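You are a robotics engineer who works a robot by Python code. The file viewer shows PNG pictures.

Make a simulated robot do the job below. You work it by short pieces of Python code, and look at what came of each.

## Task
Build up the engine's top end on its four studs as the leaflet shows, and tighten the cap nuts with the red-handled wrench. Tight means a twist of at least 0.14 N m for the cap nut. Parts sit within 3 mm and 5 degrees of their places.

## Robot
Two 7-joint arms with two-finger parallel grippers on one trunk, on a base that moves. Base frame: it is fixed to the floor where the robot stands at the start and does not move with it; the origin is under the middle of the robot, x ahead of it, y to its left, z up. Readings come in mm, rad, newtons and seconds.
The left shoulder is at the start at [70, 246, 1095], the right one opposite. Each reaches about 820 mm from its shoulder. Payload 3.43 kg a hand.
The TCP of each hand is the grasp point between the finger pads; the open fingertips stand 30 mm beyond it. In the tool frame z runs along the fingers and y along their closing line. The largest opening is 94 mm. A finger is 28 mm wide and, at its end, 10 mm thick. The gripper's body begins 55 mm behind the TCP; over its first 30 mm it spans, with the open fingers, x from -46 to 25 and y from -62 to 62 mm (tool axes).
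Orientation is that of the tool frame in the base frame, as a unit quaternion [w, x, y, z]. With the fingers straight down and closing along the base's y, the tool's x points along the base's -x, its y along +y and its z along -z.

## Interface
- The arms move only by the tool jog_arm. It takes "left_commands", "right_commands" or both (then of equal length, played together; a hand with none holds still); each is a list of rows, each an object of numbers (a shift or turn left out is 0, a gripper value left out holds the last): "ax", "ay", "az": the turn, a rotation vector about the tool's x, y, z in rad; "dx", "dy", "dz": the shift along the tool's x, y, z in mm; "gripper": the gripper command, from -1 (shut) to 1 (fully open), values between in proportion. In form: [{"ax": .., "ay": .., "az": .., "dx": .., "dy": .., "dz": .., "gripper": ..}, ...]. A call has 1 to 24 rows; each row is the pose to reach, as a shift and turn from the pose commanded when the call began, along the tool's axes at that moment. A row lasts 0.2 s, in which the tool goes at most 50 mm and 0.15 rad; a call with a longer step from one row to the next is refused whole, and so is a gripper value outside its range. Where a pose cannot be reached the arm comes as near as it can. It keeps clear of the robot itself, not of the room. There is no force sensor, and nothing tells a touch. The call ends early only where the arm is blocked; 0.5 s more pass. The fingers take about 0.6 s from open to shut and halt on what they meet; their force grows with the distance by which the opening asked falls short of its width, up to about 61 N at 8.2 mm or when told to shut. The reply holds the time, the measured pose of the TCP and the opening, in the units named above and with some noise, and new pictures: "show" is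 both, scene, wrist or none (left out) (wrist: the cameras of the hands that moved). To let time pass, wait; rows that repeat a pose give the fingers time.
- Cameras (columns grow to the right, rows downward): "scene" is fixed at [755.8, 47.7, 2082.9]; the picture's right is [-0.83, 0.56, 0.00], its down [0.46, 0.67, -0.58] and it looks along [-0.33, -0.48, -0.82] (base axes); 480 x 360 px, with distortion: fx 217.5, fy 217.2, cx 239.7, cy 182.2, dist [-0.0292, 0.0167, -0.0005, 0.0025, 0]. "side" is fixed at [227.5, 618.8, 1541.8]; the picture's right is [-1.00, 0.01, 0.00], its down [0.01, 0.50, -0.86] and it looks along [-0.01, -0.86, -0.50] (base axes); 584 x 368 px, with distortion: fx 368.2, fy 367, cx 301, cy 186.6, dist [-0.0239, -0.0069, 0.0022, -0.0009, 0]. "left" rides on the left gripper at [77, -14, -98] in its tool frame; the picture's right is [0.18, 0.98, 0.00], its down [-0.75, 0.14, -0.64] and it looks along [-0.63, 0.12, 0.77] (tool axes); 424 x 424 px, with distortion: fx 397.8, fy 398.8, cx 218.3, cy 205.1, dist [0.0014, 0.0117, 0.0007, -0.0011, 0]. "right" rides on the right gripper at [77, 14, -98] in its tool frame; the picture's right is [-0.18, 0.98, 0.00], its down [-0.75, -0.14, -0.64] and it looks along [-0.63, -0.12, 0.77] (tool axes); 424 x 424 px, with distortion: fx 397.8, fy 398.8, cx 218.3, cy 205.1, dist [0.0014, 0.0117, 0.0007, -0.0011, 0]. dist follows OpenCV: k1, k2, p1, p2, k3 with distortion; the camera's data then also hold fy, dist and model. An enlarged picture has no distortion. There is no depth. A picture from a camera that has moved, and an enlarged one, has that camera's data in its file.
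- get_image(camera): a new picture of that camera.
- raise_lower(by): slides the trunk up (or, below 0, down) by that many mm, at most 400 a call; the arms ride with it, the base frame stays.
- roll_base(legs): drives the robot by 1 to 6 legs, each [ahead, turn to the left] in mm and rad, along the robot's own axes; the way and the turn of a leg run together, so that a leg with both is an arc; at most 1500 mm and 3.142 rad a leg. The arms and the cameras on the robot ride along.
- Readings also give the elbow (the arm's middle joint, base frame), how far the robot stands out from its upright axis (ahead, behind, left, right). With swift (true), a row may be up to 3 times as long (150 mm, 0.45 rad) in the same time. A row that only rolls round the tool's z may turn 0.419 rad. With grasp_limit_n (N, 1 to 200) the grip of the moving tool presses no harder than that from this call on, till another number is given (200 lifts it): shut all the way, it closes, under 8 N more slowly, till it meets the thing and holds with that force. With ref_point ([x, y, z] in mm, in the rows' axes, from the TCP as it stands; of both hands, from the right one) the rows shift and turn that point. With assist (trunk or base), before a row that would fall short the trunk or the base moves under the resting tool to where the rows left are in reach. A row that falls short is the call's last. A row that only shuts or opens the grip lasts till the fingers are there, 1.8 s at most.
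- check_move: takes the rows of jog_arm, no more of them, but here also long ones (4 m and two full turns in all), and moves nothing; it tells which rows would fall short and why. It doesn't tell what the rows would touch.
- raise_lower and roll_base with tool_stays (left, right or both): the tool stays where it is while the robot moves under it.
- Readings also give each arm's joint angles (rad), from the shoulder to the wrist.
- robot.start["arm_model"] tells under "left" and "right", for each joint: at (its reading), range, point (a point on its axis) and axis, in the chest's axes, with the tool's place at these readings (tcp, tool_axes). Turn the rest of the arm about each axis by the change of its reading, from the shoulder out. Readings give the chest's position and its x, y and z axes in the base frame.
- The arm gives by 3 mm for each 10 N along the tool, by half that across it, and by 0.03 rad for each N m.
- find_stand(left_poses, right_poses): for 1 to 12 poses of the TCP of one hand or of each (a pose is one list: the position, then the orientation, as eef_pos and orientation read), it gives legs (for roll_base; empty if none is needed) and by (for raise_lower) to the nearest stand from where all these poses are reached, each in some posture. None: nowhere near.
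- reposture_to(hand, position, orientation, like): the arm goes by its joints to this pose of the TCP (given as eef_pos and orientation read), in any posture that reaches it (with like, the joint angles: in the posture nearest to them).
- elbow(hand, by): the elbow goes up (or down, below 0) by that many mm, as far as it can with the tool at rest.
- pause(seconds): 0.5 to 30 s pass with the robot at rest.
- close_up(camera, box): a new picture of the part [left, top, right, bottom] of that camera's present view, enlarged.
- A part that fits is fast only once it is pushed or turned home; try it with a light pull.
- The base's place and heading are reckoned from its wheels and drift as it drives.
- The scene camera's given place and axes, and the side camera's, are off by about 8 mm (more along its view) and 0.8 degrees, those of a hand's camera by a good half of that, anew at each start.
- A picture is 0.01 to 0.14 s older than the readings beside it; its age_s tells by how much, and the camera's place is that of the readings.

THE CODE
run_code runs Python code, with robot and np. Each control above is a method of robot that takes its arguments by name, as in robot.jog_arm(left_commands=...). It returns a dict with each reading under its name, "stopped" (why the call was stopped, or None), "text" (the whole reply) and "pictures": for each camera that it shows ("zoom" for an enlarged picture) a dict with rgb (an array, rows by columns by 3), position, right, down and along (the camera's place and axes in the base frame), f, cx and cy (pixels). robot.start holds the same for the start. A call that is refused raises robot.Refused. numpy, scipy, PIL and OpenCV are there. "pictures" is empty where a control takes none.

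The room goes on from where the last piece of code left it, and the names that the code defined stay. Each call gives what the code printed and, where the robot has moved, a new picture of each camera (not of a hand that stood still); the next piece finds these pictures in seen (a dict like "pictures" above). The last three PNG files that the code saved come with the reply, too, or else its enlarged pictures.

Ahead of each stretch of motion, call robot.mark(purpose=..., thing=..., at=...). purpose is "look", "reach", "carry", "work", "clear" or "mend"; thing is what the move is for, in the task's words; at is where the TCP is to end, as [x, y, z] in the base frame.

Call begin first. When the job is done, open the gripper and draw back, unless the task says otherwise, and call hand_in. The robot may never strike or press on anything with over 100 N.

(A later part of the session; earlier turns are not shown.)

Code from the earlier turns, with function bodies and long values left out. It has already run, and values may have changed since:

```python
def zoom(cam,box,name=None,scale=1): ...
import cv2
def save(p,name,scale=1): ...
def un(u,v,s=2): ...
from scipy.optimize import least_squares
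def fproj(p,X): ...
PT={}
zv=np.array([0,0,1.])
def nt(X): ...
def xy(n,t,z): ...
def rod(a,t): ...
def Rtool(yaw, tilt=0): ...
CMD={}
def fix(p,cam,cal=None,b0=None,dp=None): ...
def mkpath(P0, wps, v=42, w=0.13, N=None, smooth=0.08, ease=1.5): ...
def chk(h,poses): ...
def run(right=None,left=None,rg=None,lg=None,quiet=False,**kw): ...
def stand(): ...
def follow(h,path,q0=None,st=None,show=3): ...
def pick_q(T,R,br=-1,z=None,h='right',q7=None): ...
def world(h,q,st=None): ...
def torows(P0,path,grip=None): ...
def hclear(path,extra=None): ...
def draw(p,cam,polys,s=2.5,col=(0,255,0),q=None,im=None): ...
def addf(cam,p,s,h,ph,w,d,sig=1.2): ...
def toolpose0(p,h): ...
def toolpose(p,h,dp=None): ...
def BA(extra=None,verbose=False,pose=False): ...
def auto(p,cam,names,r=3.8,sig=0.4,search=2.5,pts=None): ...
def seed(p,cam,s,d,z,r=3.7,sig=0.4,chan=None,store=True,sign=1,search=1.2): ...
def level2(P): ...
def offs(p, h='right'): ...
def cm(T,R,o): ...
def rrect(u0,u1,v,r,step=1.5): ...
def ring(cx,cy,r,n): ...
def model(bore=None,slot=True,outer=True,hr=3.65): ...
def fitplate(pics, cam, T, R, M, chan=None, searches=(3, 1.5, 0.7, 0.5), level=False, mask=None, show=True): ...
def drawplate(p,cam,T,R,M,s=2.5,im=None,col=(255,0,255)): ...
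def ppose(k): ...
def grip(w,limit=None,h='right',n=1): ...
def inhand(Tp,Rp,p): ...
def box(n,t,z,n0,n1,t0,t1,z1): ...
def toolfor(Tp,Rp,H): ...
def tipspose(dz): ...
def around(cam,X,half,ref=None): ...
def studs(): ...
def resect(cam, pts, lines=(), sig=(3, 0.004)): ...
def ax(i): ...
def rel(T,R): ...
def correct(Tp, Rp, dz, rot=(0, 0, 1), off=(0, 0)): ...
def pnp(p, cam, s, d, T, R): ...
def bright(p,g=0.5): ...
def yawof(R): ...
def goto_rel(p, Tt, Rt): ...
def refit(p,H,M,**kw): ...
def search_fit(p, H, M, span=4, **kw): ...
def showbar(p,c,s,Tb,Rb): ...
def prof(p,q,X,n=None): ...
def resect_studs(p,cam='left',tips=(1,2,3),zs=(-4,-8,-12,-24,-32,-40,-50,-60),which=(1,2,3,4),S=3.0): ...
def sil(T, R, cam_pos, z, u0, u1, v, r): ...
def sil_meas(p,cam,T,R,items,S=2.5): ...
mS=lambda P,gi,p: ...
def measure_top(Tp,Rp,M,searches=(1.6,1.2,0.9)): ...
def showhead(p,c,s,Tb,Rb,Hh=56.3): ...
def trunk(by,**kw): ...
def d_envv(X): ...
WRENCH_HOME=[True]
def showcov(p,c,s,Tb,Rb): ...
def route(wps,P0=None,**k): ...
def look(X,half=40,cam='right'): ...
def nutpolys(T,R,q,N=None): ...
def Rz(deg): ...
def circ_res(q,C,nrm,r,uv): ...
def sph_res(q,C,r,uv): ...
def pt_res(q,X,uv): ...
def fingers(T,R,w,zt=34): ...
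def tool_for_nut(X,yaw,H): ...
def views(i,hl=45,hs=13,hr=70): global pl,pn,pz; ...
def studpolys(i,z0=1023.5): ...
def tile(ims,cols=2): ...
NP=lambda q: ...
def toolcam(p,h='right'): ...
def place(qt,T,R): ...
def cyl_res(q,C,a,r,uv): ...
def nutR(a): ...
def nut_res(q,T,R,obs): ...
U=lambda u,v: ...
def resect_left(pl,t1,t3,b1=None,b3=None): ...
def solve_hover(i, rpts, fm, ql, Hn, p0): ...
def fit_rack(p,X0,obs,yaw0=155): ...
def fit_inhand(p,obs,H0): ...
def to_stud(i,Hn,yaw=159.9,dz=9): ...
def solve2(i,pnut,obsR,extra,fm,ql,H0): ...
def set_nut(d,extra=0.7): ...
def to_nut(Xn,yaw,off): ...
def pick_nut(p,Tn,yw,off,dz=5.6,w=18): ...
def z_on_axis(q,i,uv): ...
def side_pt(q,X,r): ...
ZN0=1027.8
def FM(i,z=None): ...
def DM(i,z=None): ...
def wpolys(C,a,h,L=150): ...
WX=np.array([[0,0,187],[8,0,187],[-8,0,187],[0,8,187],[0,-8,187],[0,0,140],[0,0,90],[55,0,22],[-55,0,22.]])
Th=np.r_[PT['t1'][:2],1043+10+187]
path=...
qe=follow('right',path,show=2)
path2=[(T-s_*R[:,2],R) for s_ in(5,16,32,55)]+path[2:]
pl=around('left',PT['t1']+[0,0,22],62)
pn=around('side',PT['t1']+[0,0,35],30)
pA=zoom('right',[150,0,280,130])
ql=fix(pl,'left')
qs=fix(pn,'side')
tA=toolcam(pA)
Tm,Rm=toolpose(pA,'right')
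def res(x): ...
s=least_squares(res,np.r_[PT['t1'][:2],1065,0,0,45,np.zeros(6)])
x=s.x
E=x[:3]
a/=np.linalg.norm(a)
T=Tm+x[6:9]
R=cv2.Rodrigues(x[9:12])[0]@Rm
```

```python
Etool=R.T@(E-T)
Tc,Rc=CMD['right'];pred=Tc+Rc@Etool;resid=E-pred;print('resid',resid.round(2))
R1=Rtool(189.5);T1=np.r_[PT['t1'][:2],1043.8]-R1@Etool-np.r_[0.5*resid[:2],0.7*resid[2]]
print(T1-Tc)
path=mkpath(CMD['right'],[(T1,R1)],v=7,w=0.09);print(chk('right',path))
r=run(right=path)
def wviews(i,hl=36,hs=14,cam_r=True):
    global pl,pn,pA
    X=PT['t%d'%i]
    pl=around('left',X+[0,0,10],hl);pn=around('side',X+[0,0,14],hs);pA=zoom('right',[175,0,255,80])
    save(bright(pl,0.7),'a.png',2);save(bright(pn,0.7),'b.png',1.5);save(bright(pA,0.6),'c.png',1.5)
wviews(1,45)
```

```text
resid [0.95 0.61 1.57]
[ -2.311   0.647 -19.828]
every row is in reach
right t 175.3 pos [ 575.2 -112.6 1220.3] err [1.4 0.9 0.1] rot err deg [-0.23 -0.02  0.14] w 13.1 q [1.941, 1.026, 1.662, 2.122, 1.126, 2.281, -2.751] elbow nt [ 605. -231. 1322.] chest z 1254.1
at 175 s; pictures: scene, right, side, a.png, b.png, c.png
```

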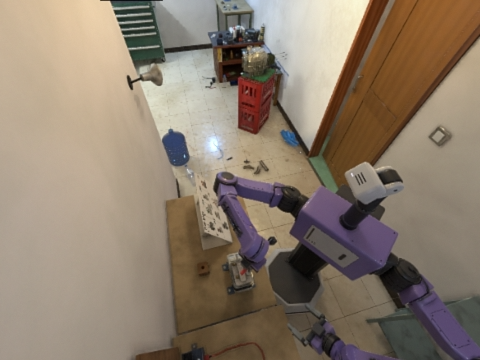

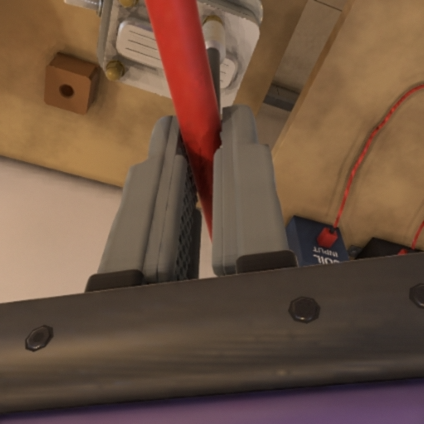

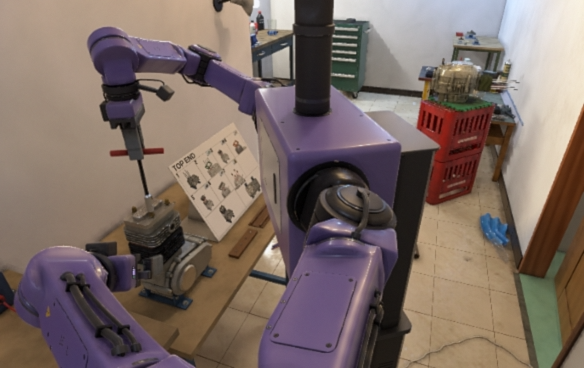

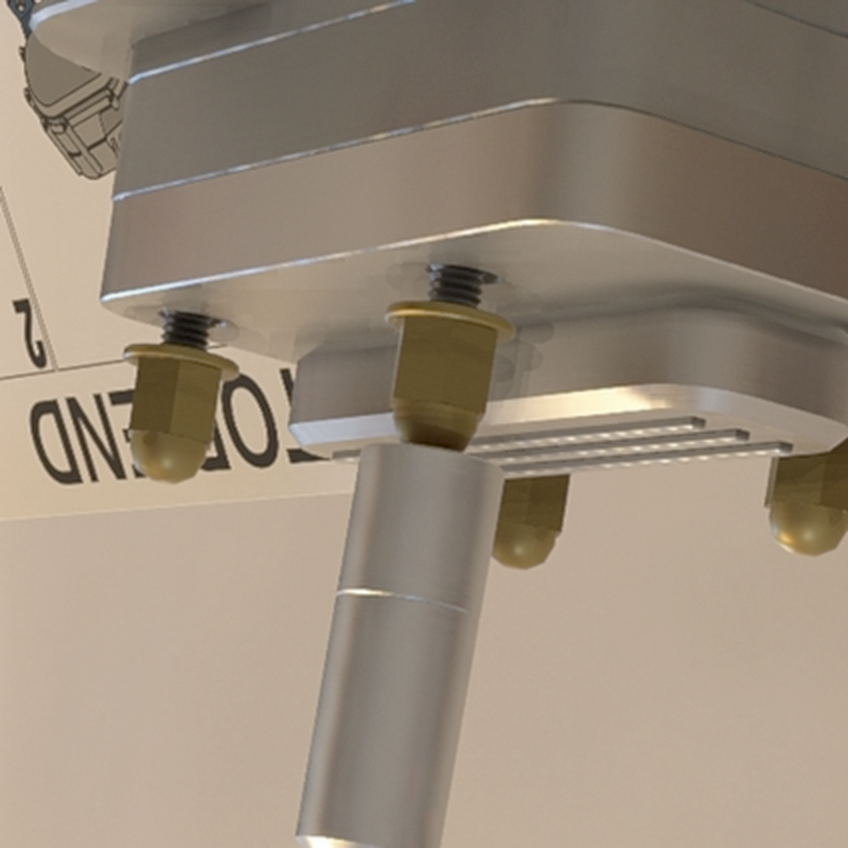

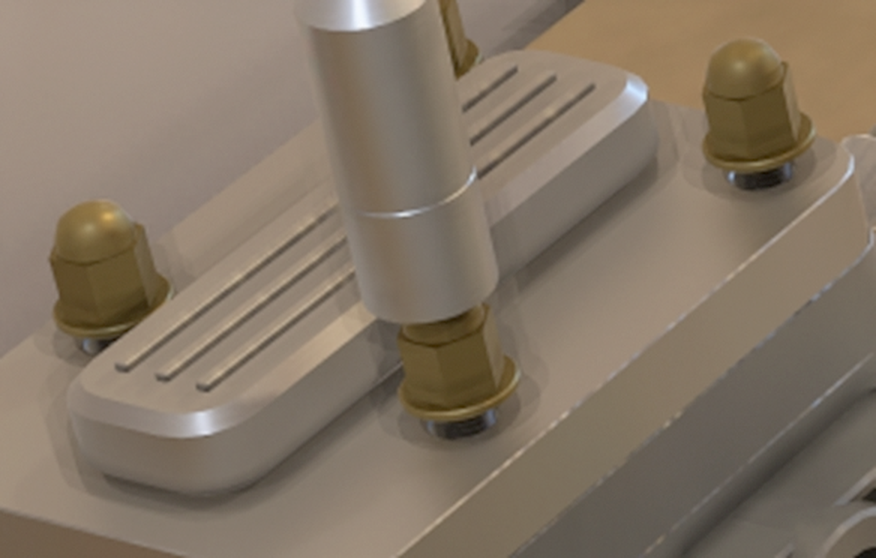

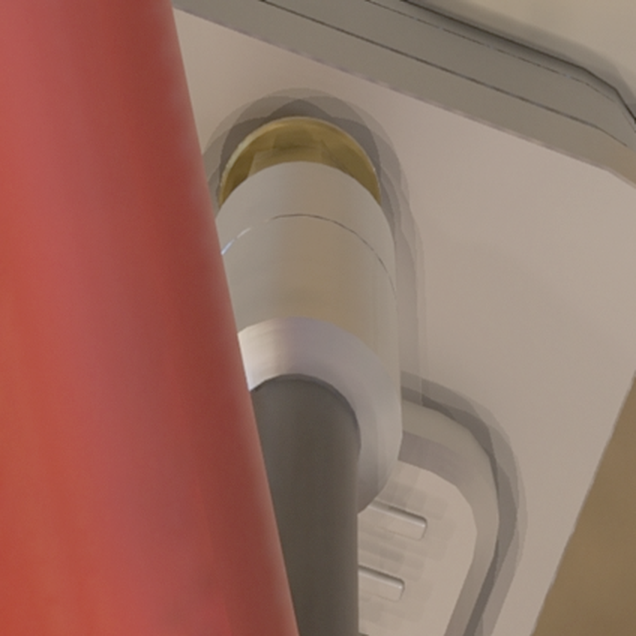

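```python
def sock_fit(i,zn,L=(),Sd=(),Rr=(),ss=1.5,sr=1.5,E0=None):
    qs=fix(pn,'side');tA=toolcam(pA);Tm,Rm=toolpose(pA,'right');t=PT['t%d'%i]
    def res(x):
        E=x[:3];a=np.array([x[3],x[4],1]);a/=np.linalg.norm(a);T=Tm+x[5:8];R=cv2.Rodrigues(x[8:11])[0]@Rm;qr=place(tA,T,R);r=[]
        for k,p in L: r+=pt_res(ql,E+(41.8 if k=='sh' else 0)*a,un(*p)) if k in('e','sh') else [cyl_res(ql,E,a,8,un(*p))]
        for k,p in Sd:
            uv=np.array(un(*p,ss))+[0.8,0]
            r.append(cyl_res(qs,E,a,8,uv) if k=='c' else circ_res(qs,E,a,8,uv)*0.5)
        for k,p in Rr:
            uv=un(*p,sr);r.append(circ_res(qr,np.r_[t[:2],zn],zv,7,uv) if k=='f' else circ_res(qr,E,a,8,uv) if k=='e' else cyl_res(qr,E,a,8,uv))
        r+=list(np.cross(T+R@[0,0,22.3]-E,a)*0.25);r.append((np.linalg.norm(E-T)-177.5)*0.3)
        return np.r_[np.array(r)/0.2,x[5:8]/1.5,x[8:]/0.003]
    s=least_squares(res,np.r_[t[:2],Tm[2]-177.5,0,0,np.zeros(6)]);x=s.x;print(s.fun.round(1))
    E=x[:3];a=np.array([x[3],x[4],1]);T=Tm+x[5:8];R=cv2.Rodrigues(x[8:11])[0]@Rm;Et=R.T@(E-T)
    print('E-stud xy',(E-t)[:2].round(2),'z',E[2].round(2),'axis deg',np.degrees(a[:2]).round(2),'dp',x[5:8].round(2),'E in tool',Et.round(2),'T-cmd',(T-CMD['right'][0]).round(2))
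    return E,Et,T,R
resect('left',[(pl,FM(1),*un(451,319),0.5),(pl,FM(3),*un(181.5,359),0.5)],[],sig=(2.5,0.002));ql=fix(pl,'left')
E,Et,T,R=sock_fit(1,ZN0,L=[('e',(433,458)),('c',(297,830)),('c',(442,840))],Sd=[('c',p) for p in[(360,297),(497,272),(297,20),(436,2)]]+[('e',(425,323))],Rr=[('f',p) for p in[(299,116),(219,195),(379,190)]]+[('e',(305,162)),('c',(395,250)),('c',(402,420))])
```

```text
resect left [-0.82  1.52 -1.56] [-0.    0.02 -0.03] res [ 0.3 -0.2 -0.3  0.2]
[ 1.2  0.5 -1.4 -0.1 -2.2 -0.  -2.2 -1.3 -2.5 -1.7  0.1  0.   0.1  0.1  0.  -0.1  0.4 -0.9  0.   0.1 -0.4  0.   0.1  0.1 -0.4  0. ]
E-stud xy [0.56 0.29] z 1043.33 axis deg [-1.08  0.4 ] dp [-0.61  0.02  0.18] E in tool [ -1.51  -1.23 177.54] T-cmd [0.57 1.09 0.69]
at 175 s; pictures: none, as the robot has not moved
```

```python
robot.mark(purpose='work',thing='cap nut on the near front stud, with the red-handled wrench',at=[float(PT['t1'][0]),float(PT['t1'][1]),1205.0])
T,R=CMD['right'];Tq=T+[-0.35,-0.2,-8.0]
r=run(right=mkpath(CMD['right'],[(Tq,R)],v=3.5),grasp_limit_n=20)
wviews(1,45)
```

```text
right t 176.5 pos [ 574.7 -112.1 1211.9] err [ 1.2  1.6 -0.3] rot err deg [-0.23 -0.02  0.14] w 13.5 q [1.925, 1.031, 1.656, 2.135, 1.124, 2.26, -2.735] elbow nt [ 605. -231. 1318.] chest z 1254.1
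at 176 s; pictures: scene, right, side, a.png, b.png, c.png
```

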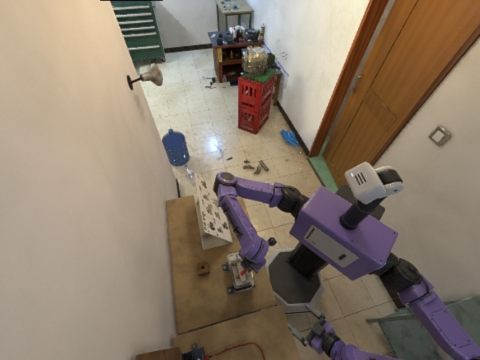

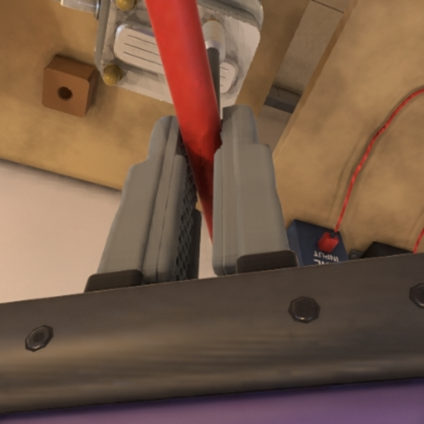

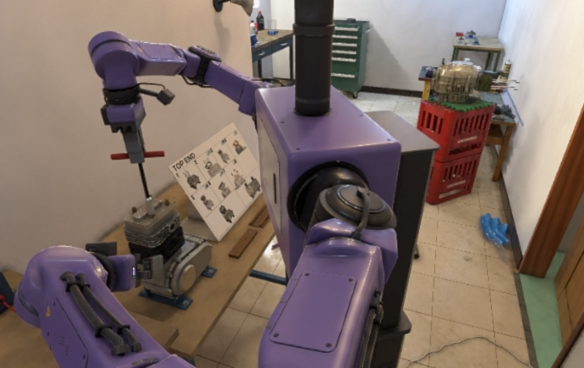

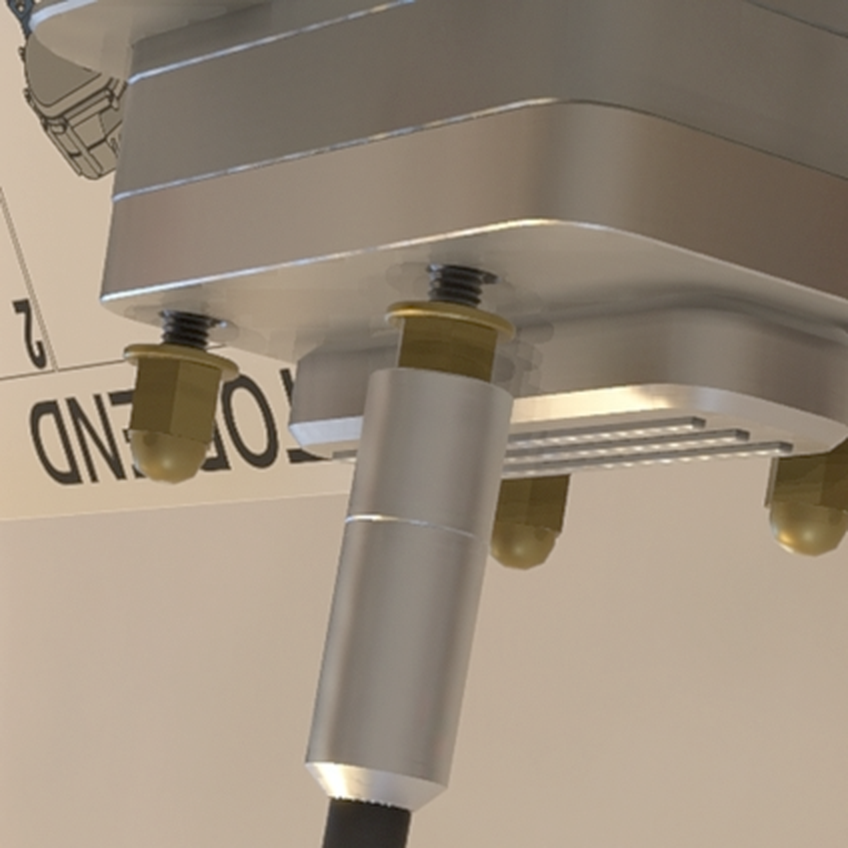

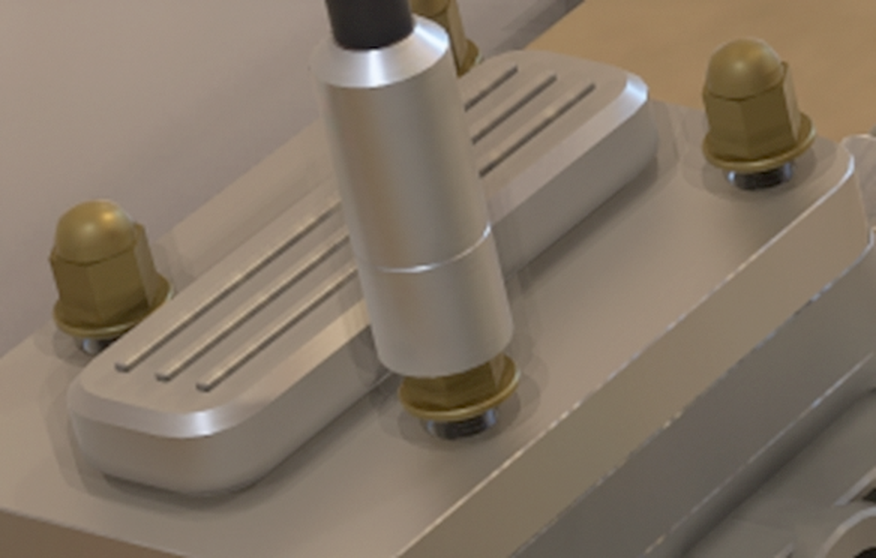

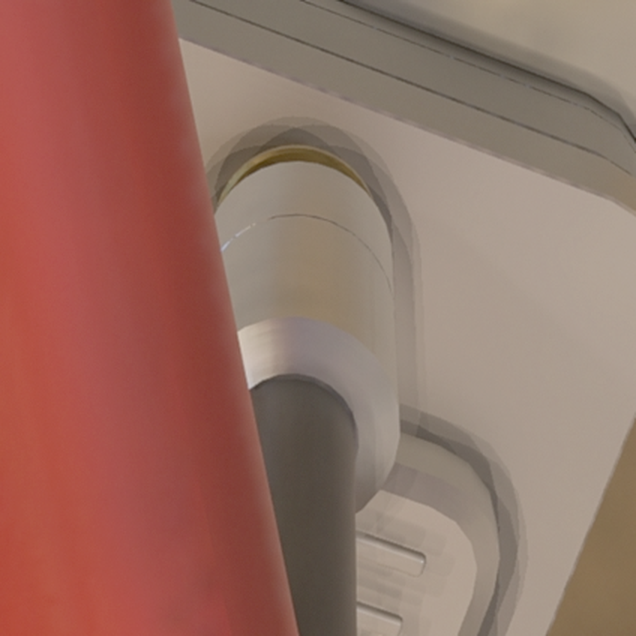

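```python
T,R=CMD['right'];Tq=T+[0,0,-4.5]
r=run(right=mkpath(CMD['right'],[(Tq,R)],v=3))
wviews(1,45)
```

```text
right t 177.4 pos [ 575.3 -113.1 1208.9] err [1.8 0.6 1.2] rot err deg [-0.23 -0.02  0.14] w 13.5 q [1.915, 1.038, 1.655, 2.143, 1.122, 2.248, -2.728] elbow nt [ 604. -234. 1315.] chest z 1254.1
at 177 s; pictures: scene, right, side, a.png, b.png, c.png
```

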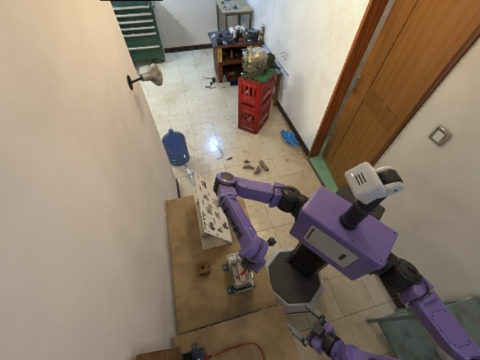

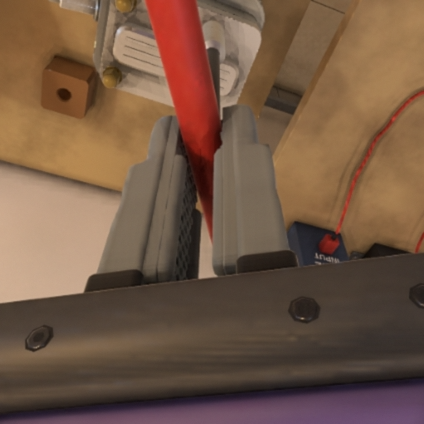

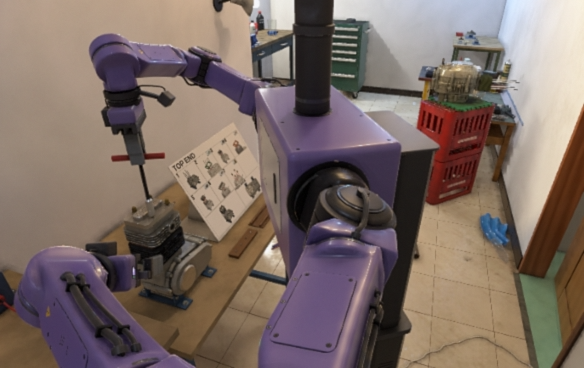

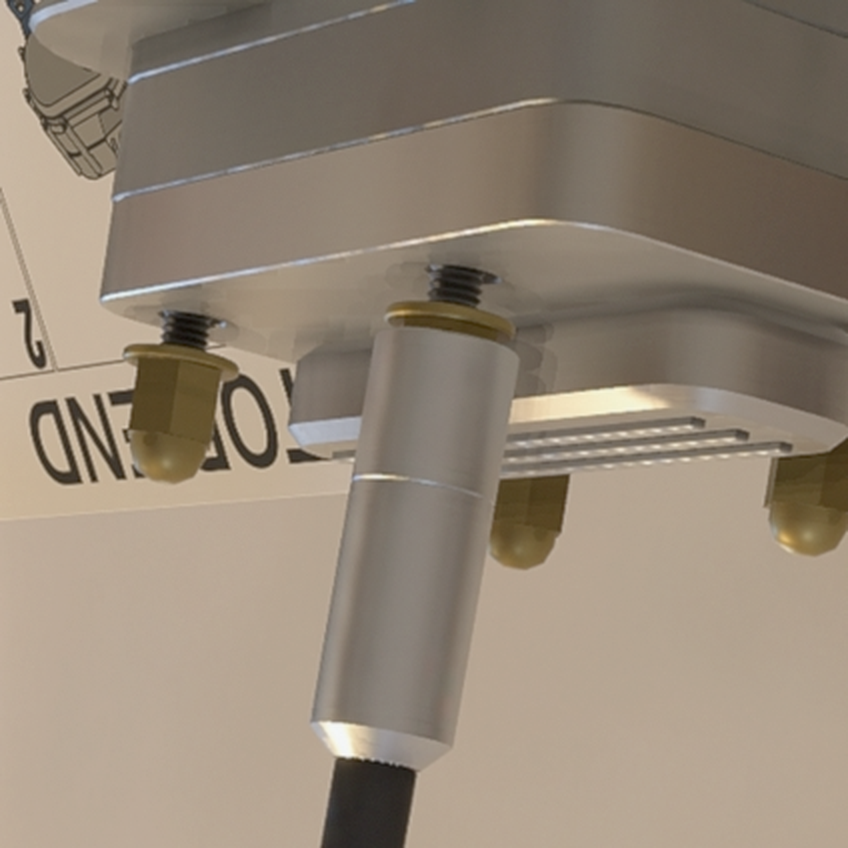

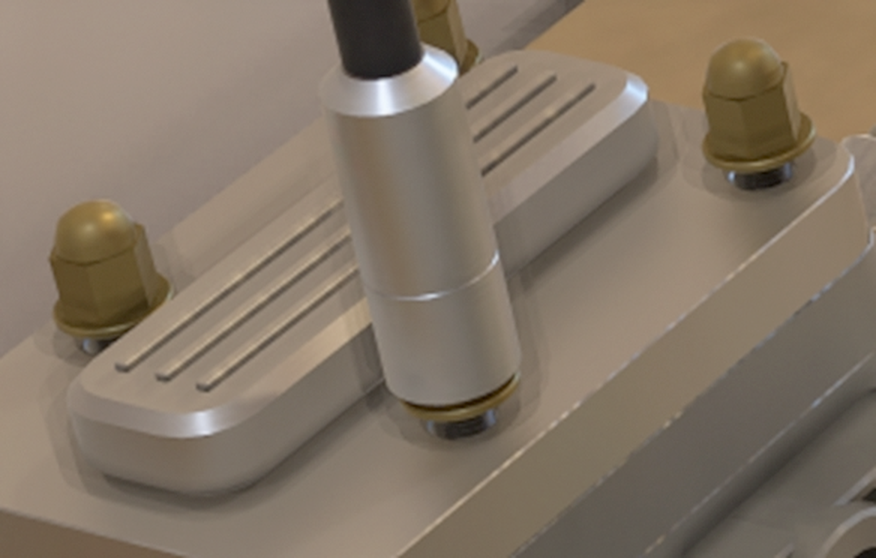

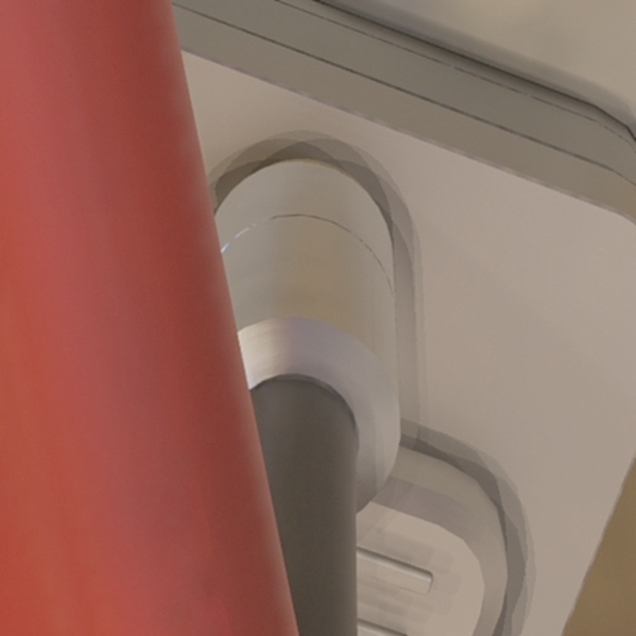

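```python
Elat=np.array([-1.5,-1.2,0])
def turn(deg,dz=0.,step=0.36,shift=None,ease=True,**kw):
    T,R=CMD['right'];tot=np.radians(abs(deg));sg=np.sign(deg)
    st=[0.14] if ease else [];rem=tot-sum(st)-(0.14 if ease else 0)
    if rem<=0: n=int(np.ceil(tot/0.14));st=[tot/n]*n
    else: n=int(np.ceil(rem/step));st=st+[rem/n]*n+([0.14] if ease else [])
    a=np.cumsum(st);sh=np.zeros(3) if shift is None else shift
    path=[(T+sh+[0,0,dz*x/tot],R@rod(zv,sg*x)) for x in a]
    return path
path=turn(120,dz=-0.5,shift=CMD['right'][1]@Elat*0.8)
try: r=run(right=path)
except robot.Refused as e:
    print('refused',e)
else: wviews(1,45)
```

```text
right t 179.4 pos [ 576.4 -113.  1207.1] err [ 1.6  1.4 -0.1] rot err deg [-0.12 -0.22 -0.02] w 13.5 q [1.719, 1.019, 1.871, 2.14, 0.956, 2.409, -0.714] elbow nt [ 612. -224. 1288.] chest z 1251.7
at 179 s; pictures: scene, right, side, a.png, b.png, c.png
```

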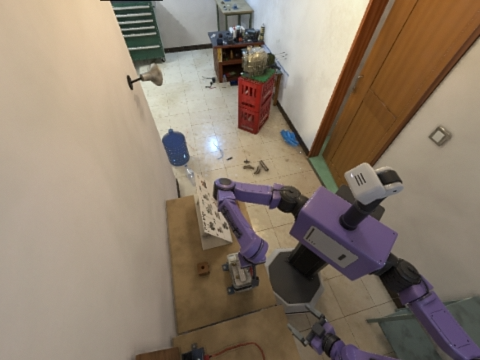

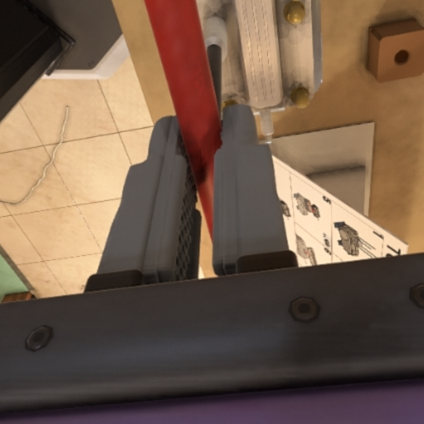

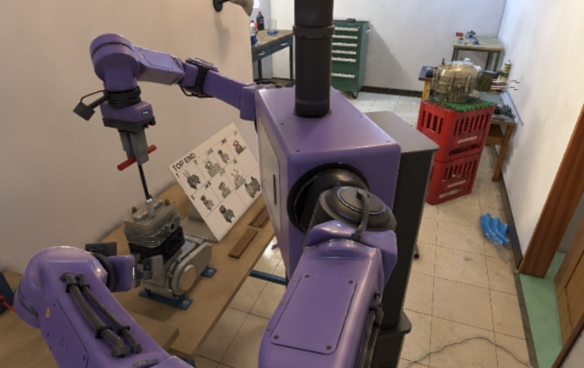

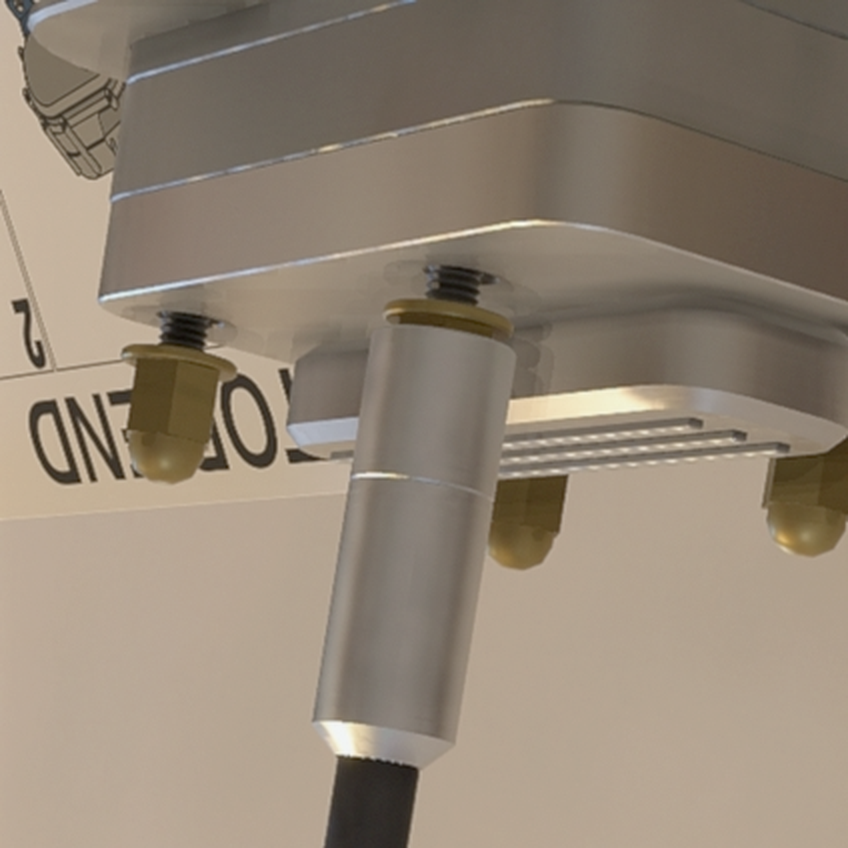

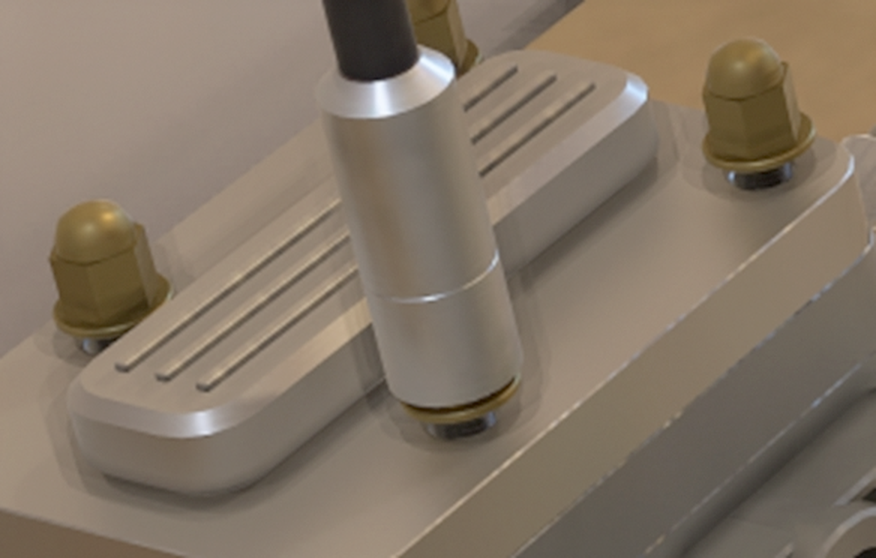

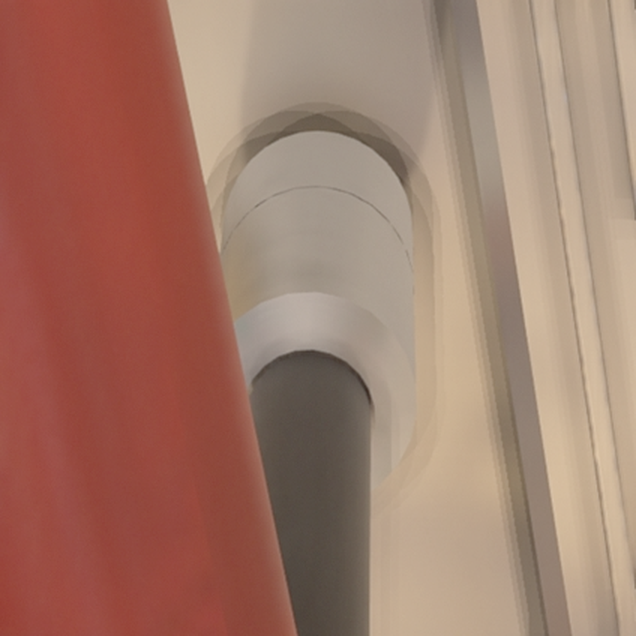

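```python
y=yawof(CMD['right'][1]);print(y)
path=turn(y+120,dz=-0.5,step=0.39)
T,R=path[-1];path+=[(T+[0,0,3.5],R@rod(zv,-0.04)),(T+[0,0,10],R@rod(zv,-0.04))]
r=run(right=path)
wviews(1,30)
```

```text
69.50000000000003
right t 182.4 pos [ 577.5 -112.6 1216. ] err [ 2.7  1.8 -0.7] rot err deg [-0.06  0.1   0.07] w 13.5 q [1.632, 0.979, 2.002, 2.11, 0.824, 2.574, 2.443] elbow nt [ 617. -213. 1271.] chest z 1249.3
at 182 s; pictures: scene, right, side, a.png, b.png, c.png
```

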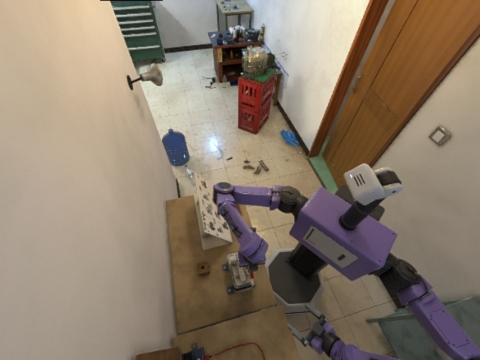

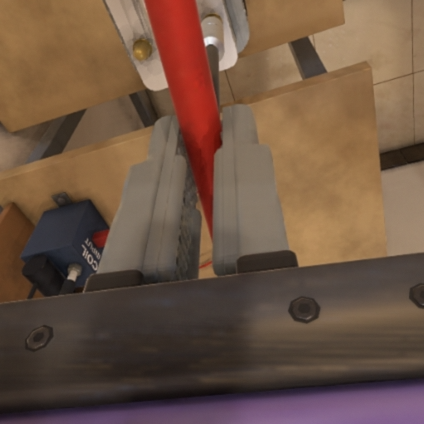

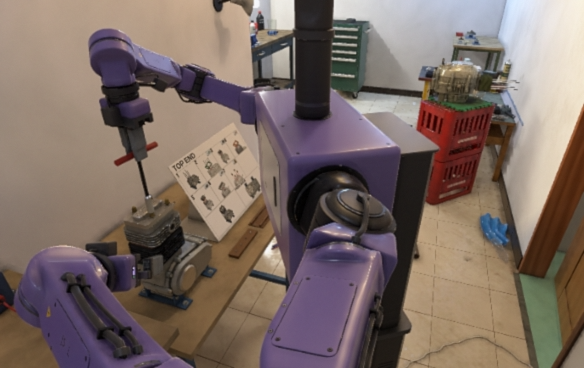

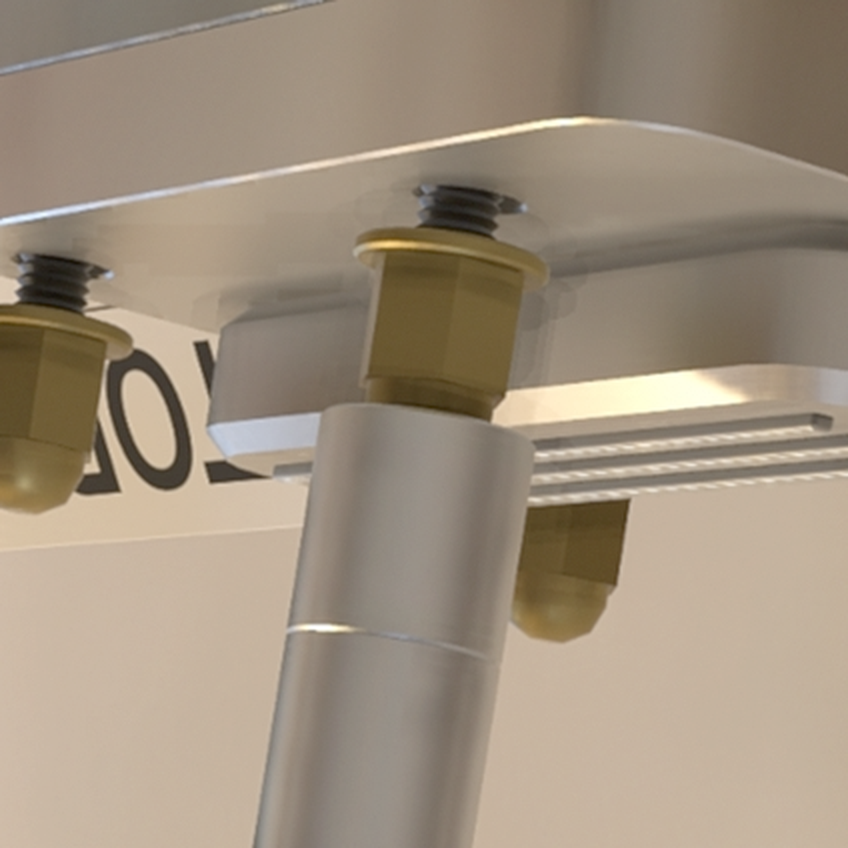

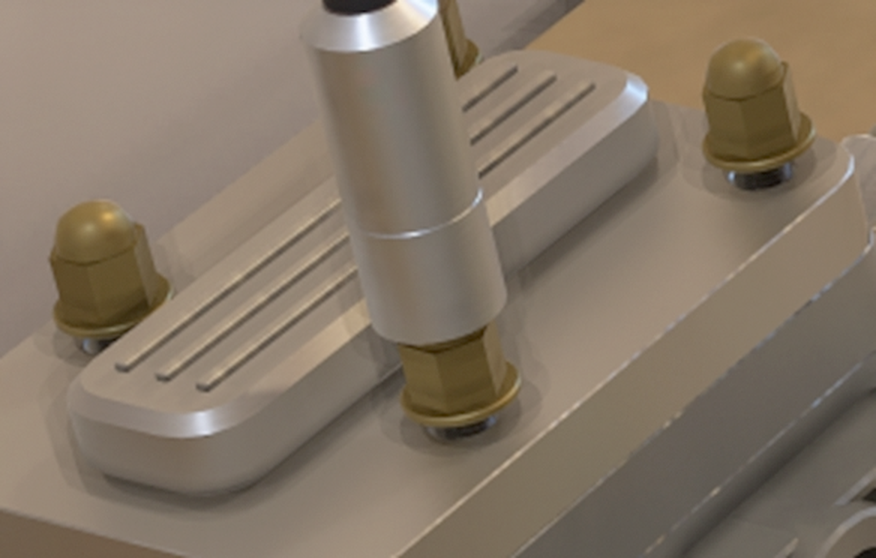

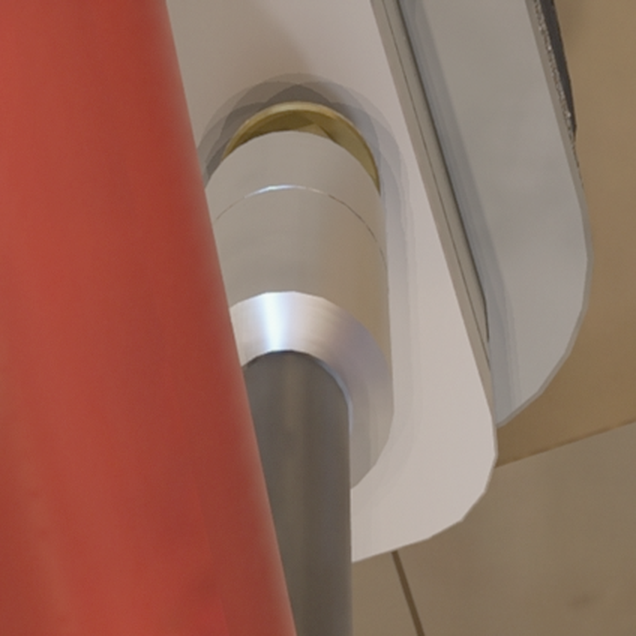

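```python
pl_=pl;pl=around('left',PT['t1']+[0,0,10],45)
save(bright(pl,0.7),'a.png',2)
```

```text
at 182 s; pictures: a.png
```

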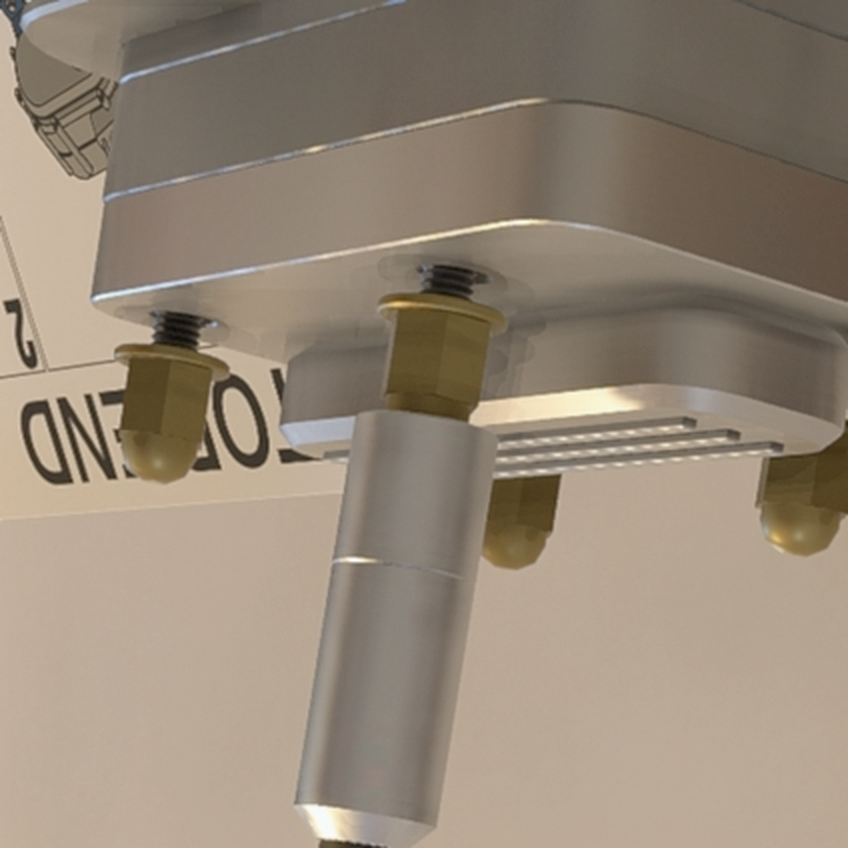

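```python
resect('left',[(pl,FM(3),*un(171.5,359),0.5),(pl,DM(2),*un(800.5,514),0.5),(pl,DM(4),*un(513,534),0.7)],[(pl,*ax(1),*un(446,283),0.5)],sig=(2.5,0.002));ql=fix(pl,'left')
z1,e=z_on_axis(ql,1,un(443,311.5));print('nut bottom',z1-0.45,e)
E,Et,T,R=sock_fit(1,z1-0.45,L=[('e',(427,423)),('sh',(367,814))],Sd=[('c',p) for p in[(369,322),(506,293),(302,45),(441,17)]]+[('e',(432,344))],Rr=[('f',p) for p in[(303,101),(240,128),(379,180)]]+[('e',(300,131)),('c',(385,230)),('c',(393,400))])
print('axis at socket - stud',(T+R@[0,0,177.5]-PT['t1'])[:2])
```

```text
resect left [-0.15  1.53 -1.1 ] [ 0.06 -0.01 -0.11] res [-0.1  0.   0.3  0.3 -1.6 -0.7 -0.3]
nut bottom 1027.112836447836 0.1058659113363038
[ 1.4  0.5 -1.2  0.2  0.1 -0.5  0.1 -1.6 -1.3 -1.1 -2.   0.5 -0.  -0.3 -0.3  0.5 -0.3  0.6 -0.4  0.   0.1 -0.4  0.4  0.   0.5 -0.2 -0. ]
E-stud xy [ 0.59 -0.52] z 1039.62 axis deg [-0.35  0.41] dp [-0.65  0.65  0.05] E in tool [  1.15  -1.75 177.58] T-cmd [1.3  1.36 0.53]
axis at socket - stud [-0.421  1.307]
at 182 s; pictures: none, as the robot has not moved
```

```python
from scipy.ndimage import map_coordinates,gaussian_filter
def auto_E(p=None,show=None):
    p=p or zoom('right',[175,0,255,80]);q=toolcam(p);im=gaussian_filter(p['rgb'][...,1].astype(float)**0.6,1.0)
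    H=np.array([0,0,22.3]);th=np.radians(np.linspace(-25,75,21));zs=np.linspace(75,125,14)
    def pts(e,dr):
        a=np.r_[e,177.5]-H;a/=np.linalg.norm(a);C=H+a*109.3
        P=C+(4.5+dr)*np.c_[np.cos(th),np.sin(th),0*th]
        d=C-q['position'];s_=np.cross(d,a);s_/=np.linalg.norm(s_);s_*=np.sign(s_[1])
        return np.vstack([P,H+a*(zs[:,None]-8)+(4.5+dr)*s_])
    def sc(e):
        A=fproj(q,pts(e,0.35));B=fproj(q,pts(e,-0.35))
        g=map_coordinates(im,A.T[::-1],order=1,mode='nearest')-map_coordinates(im,B.T[::-1],order=1,mode='nearest');return np.minimum(g,6).mean()
    g=np.arange(-6,6.01,0.4);best=max(((sc([a,b]),a,b) for a in g for b in g));g=np.arange(-0.5,0.51,0.1)
    best=max(((sc([best[1]+a,best[2]+b]),best[1]+a,best[2]+b) for a in g for b in g));e=np.array(best[1:])
    if show: save(draw(bright(p,0.6),'right',[pts(e,0)[:21],pts(e,0)[21:]],1.5,q=q),show)
    return e,best[0]
print(auto_E(pA,'a.png'),Et)
```

```text
(array([ 2.8, -1.6]), np.float64(4.683365432653584)) [  1.147  -1.746 177.578]
at 182 s; pictures: a.png
```

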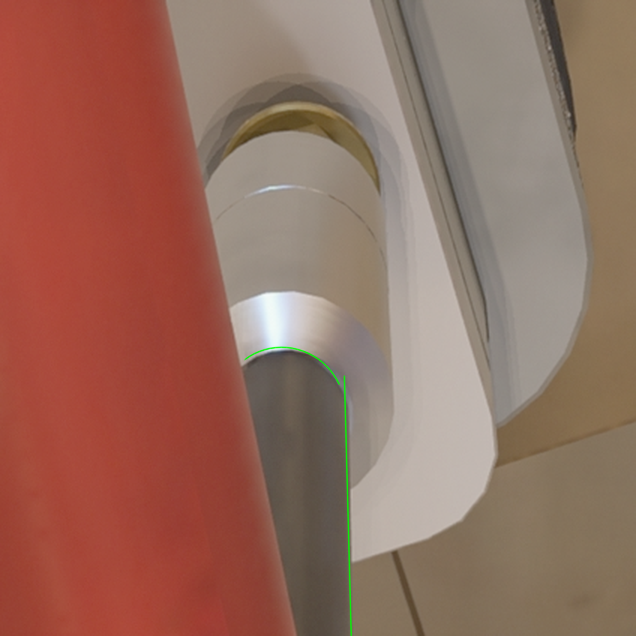

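```python
EOFF=np.zeros(2)
def auto_E(p=None,show=None):
    p=p or zoom('right',[175,0,255,80]);q=toolcam(p);im=gaussian_filter(p['rgb'][...,1].astype(float)**0.6,0.8)
    th=np.radians(np.linspace(-20,80,21));zs=np.linspace(112,130,8)
    def pts(c,dr):
        C=np.r_[c,131.6];P=C+(4.5+dr)*np.c_[np.cos(th),np.sin(th),0*th]
        s_=np.cross(C-q['position'],[0,0,1.]);s_/=np.linalg.norm(s_);s_*=np.sign(s_[1])
        return np.vstack([P,np.c_[c[0]+0*zs,c[1]+0*zs,zs]+(4.5+dr)*s_])
    def sc(e):
        A=fproj(q,pts(e,0.2));B=fproj(q,pts(e,-0.2))
        g=map_coordinates(im,A.T[::-1],order=1,mode='nearest')-map_coordinates(im,B.T[::-1],order=1,mode='nearest');return np.sqrt(np.clip(g,0,None)).mean()
    g=np.arange(-5,5.01,0.25);best=max(((sc([a,b]),a,b) for a in g for b in g));g=np.arange(-0.3,0.31,0.05)
    best=max(((sc([best[1]+a,best[2]+b]),best[1]+a,best[2]+b) for a in g for b in g));c=np.array(best[1:])
    if show: save(draw(bright(p,0.6),'right',[pts(c,0)[:21],pts(c,0)[21:]],1.5,q=q),show)
    return c*155.2/109.3+EOFF,best[0]
e,sc_=auto_E(pA,'a.png');print(e,sc_,Et);EOFF=Et[:2]-e;print(EOFF)
```

```text
[ 2.485 -1.349] 2.4898535492394585 [  1.147  -1.746 177.578]
[-1.338 -0.397]
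at 182 s; pictures: a.png
```

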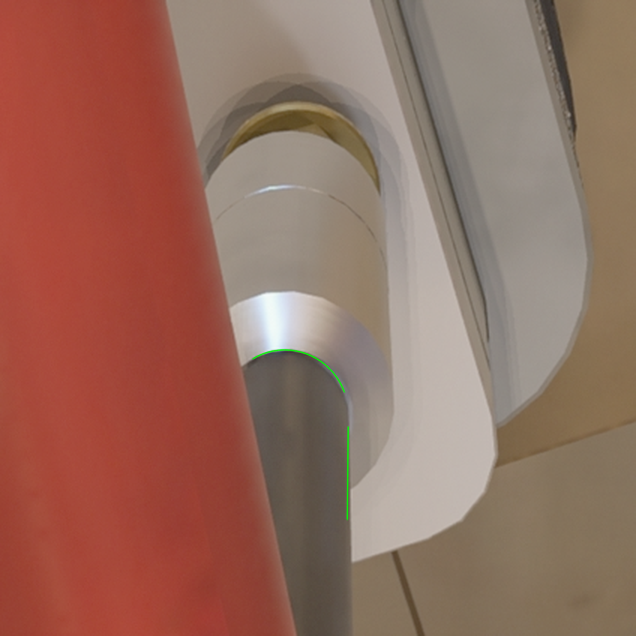

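```python
BIAS={1:np.array([1.0,0.6])};ZOFF=177.2
def steps(tot,step=0.40):
    n=int(np.ceil((tot-0.4)/step));return np.cumsum([0.2]+[(tot-0.4)/n]*n+[0.2])
YW=[-117.7]
def tool_at(i,yaw,zE,e,f=1.0):
    R=Rtool(yaw);return np.r_[PT['t%d'%i][:2]-BIAS[i]-f*(R@np.r_[e,0])[:2],zE+ZOFF],R
def back_rows(i,y0,y1,zE,e):
    T0=CMD['right'][0];a=np.degrees(steps(np.radians(y1-y0)));d0=T0-tool_at(i,y0,zE,e)[0];P=[]
    for k,x in enumerate(a):
        T,R=tool_at(i,y0+x,zE,e);P.append((T+d0*max(0,1-(k+1)/4),R))
    return P
e=Et[:2].copy()
path=back_rows(1,YW[0],188,1039.6,e)
path+=[tool_at(1,188,z,e) for z in(1039.0,1036.5,1033.7)]
print(len(path))
r=run(right=path);YW[0]=188
wviews(1,45);print(auto_E(pA))
```

```text
18
right t 186.3 pos [ 577.1 -112.5 1209.6] err [ 1.1  0.3 -1.3] rot err deg [-0.11 -0.01 -0.2 ] w 13.5 q [2.149, 1.023, 1.428, 2.119, 1.278, 2.126, -2.669] elbow nt [ 592. -240. 1340.] chest z 1248.1
(array([ 1.289, -1.675]), np.float64(1.933752907831638))
at 186 s; pictures: scene, right, side, a.png, b.png, c.png
```

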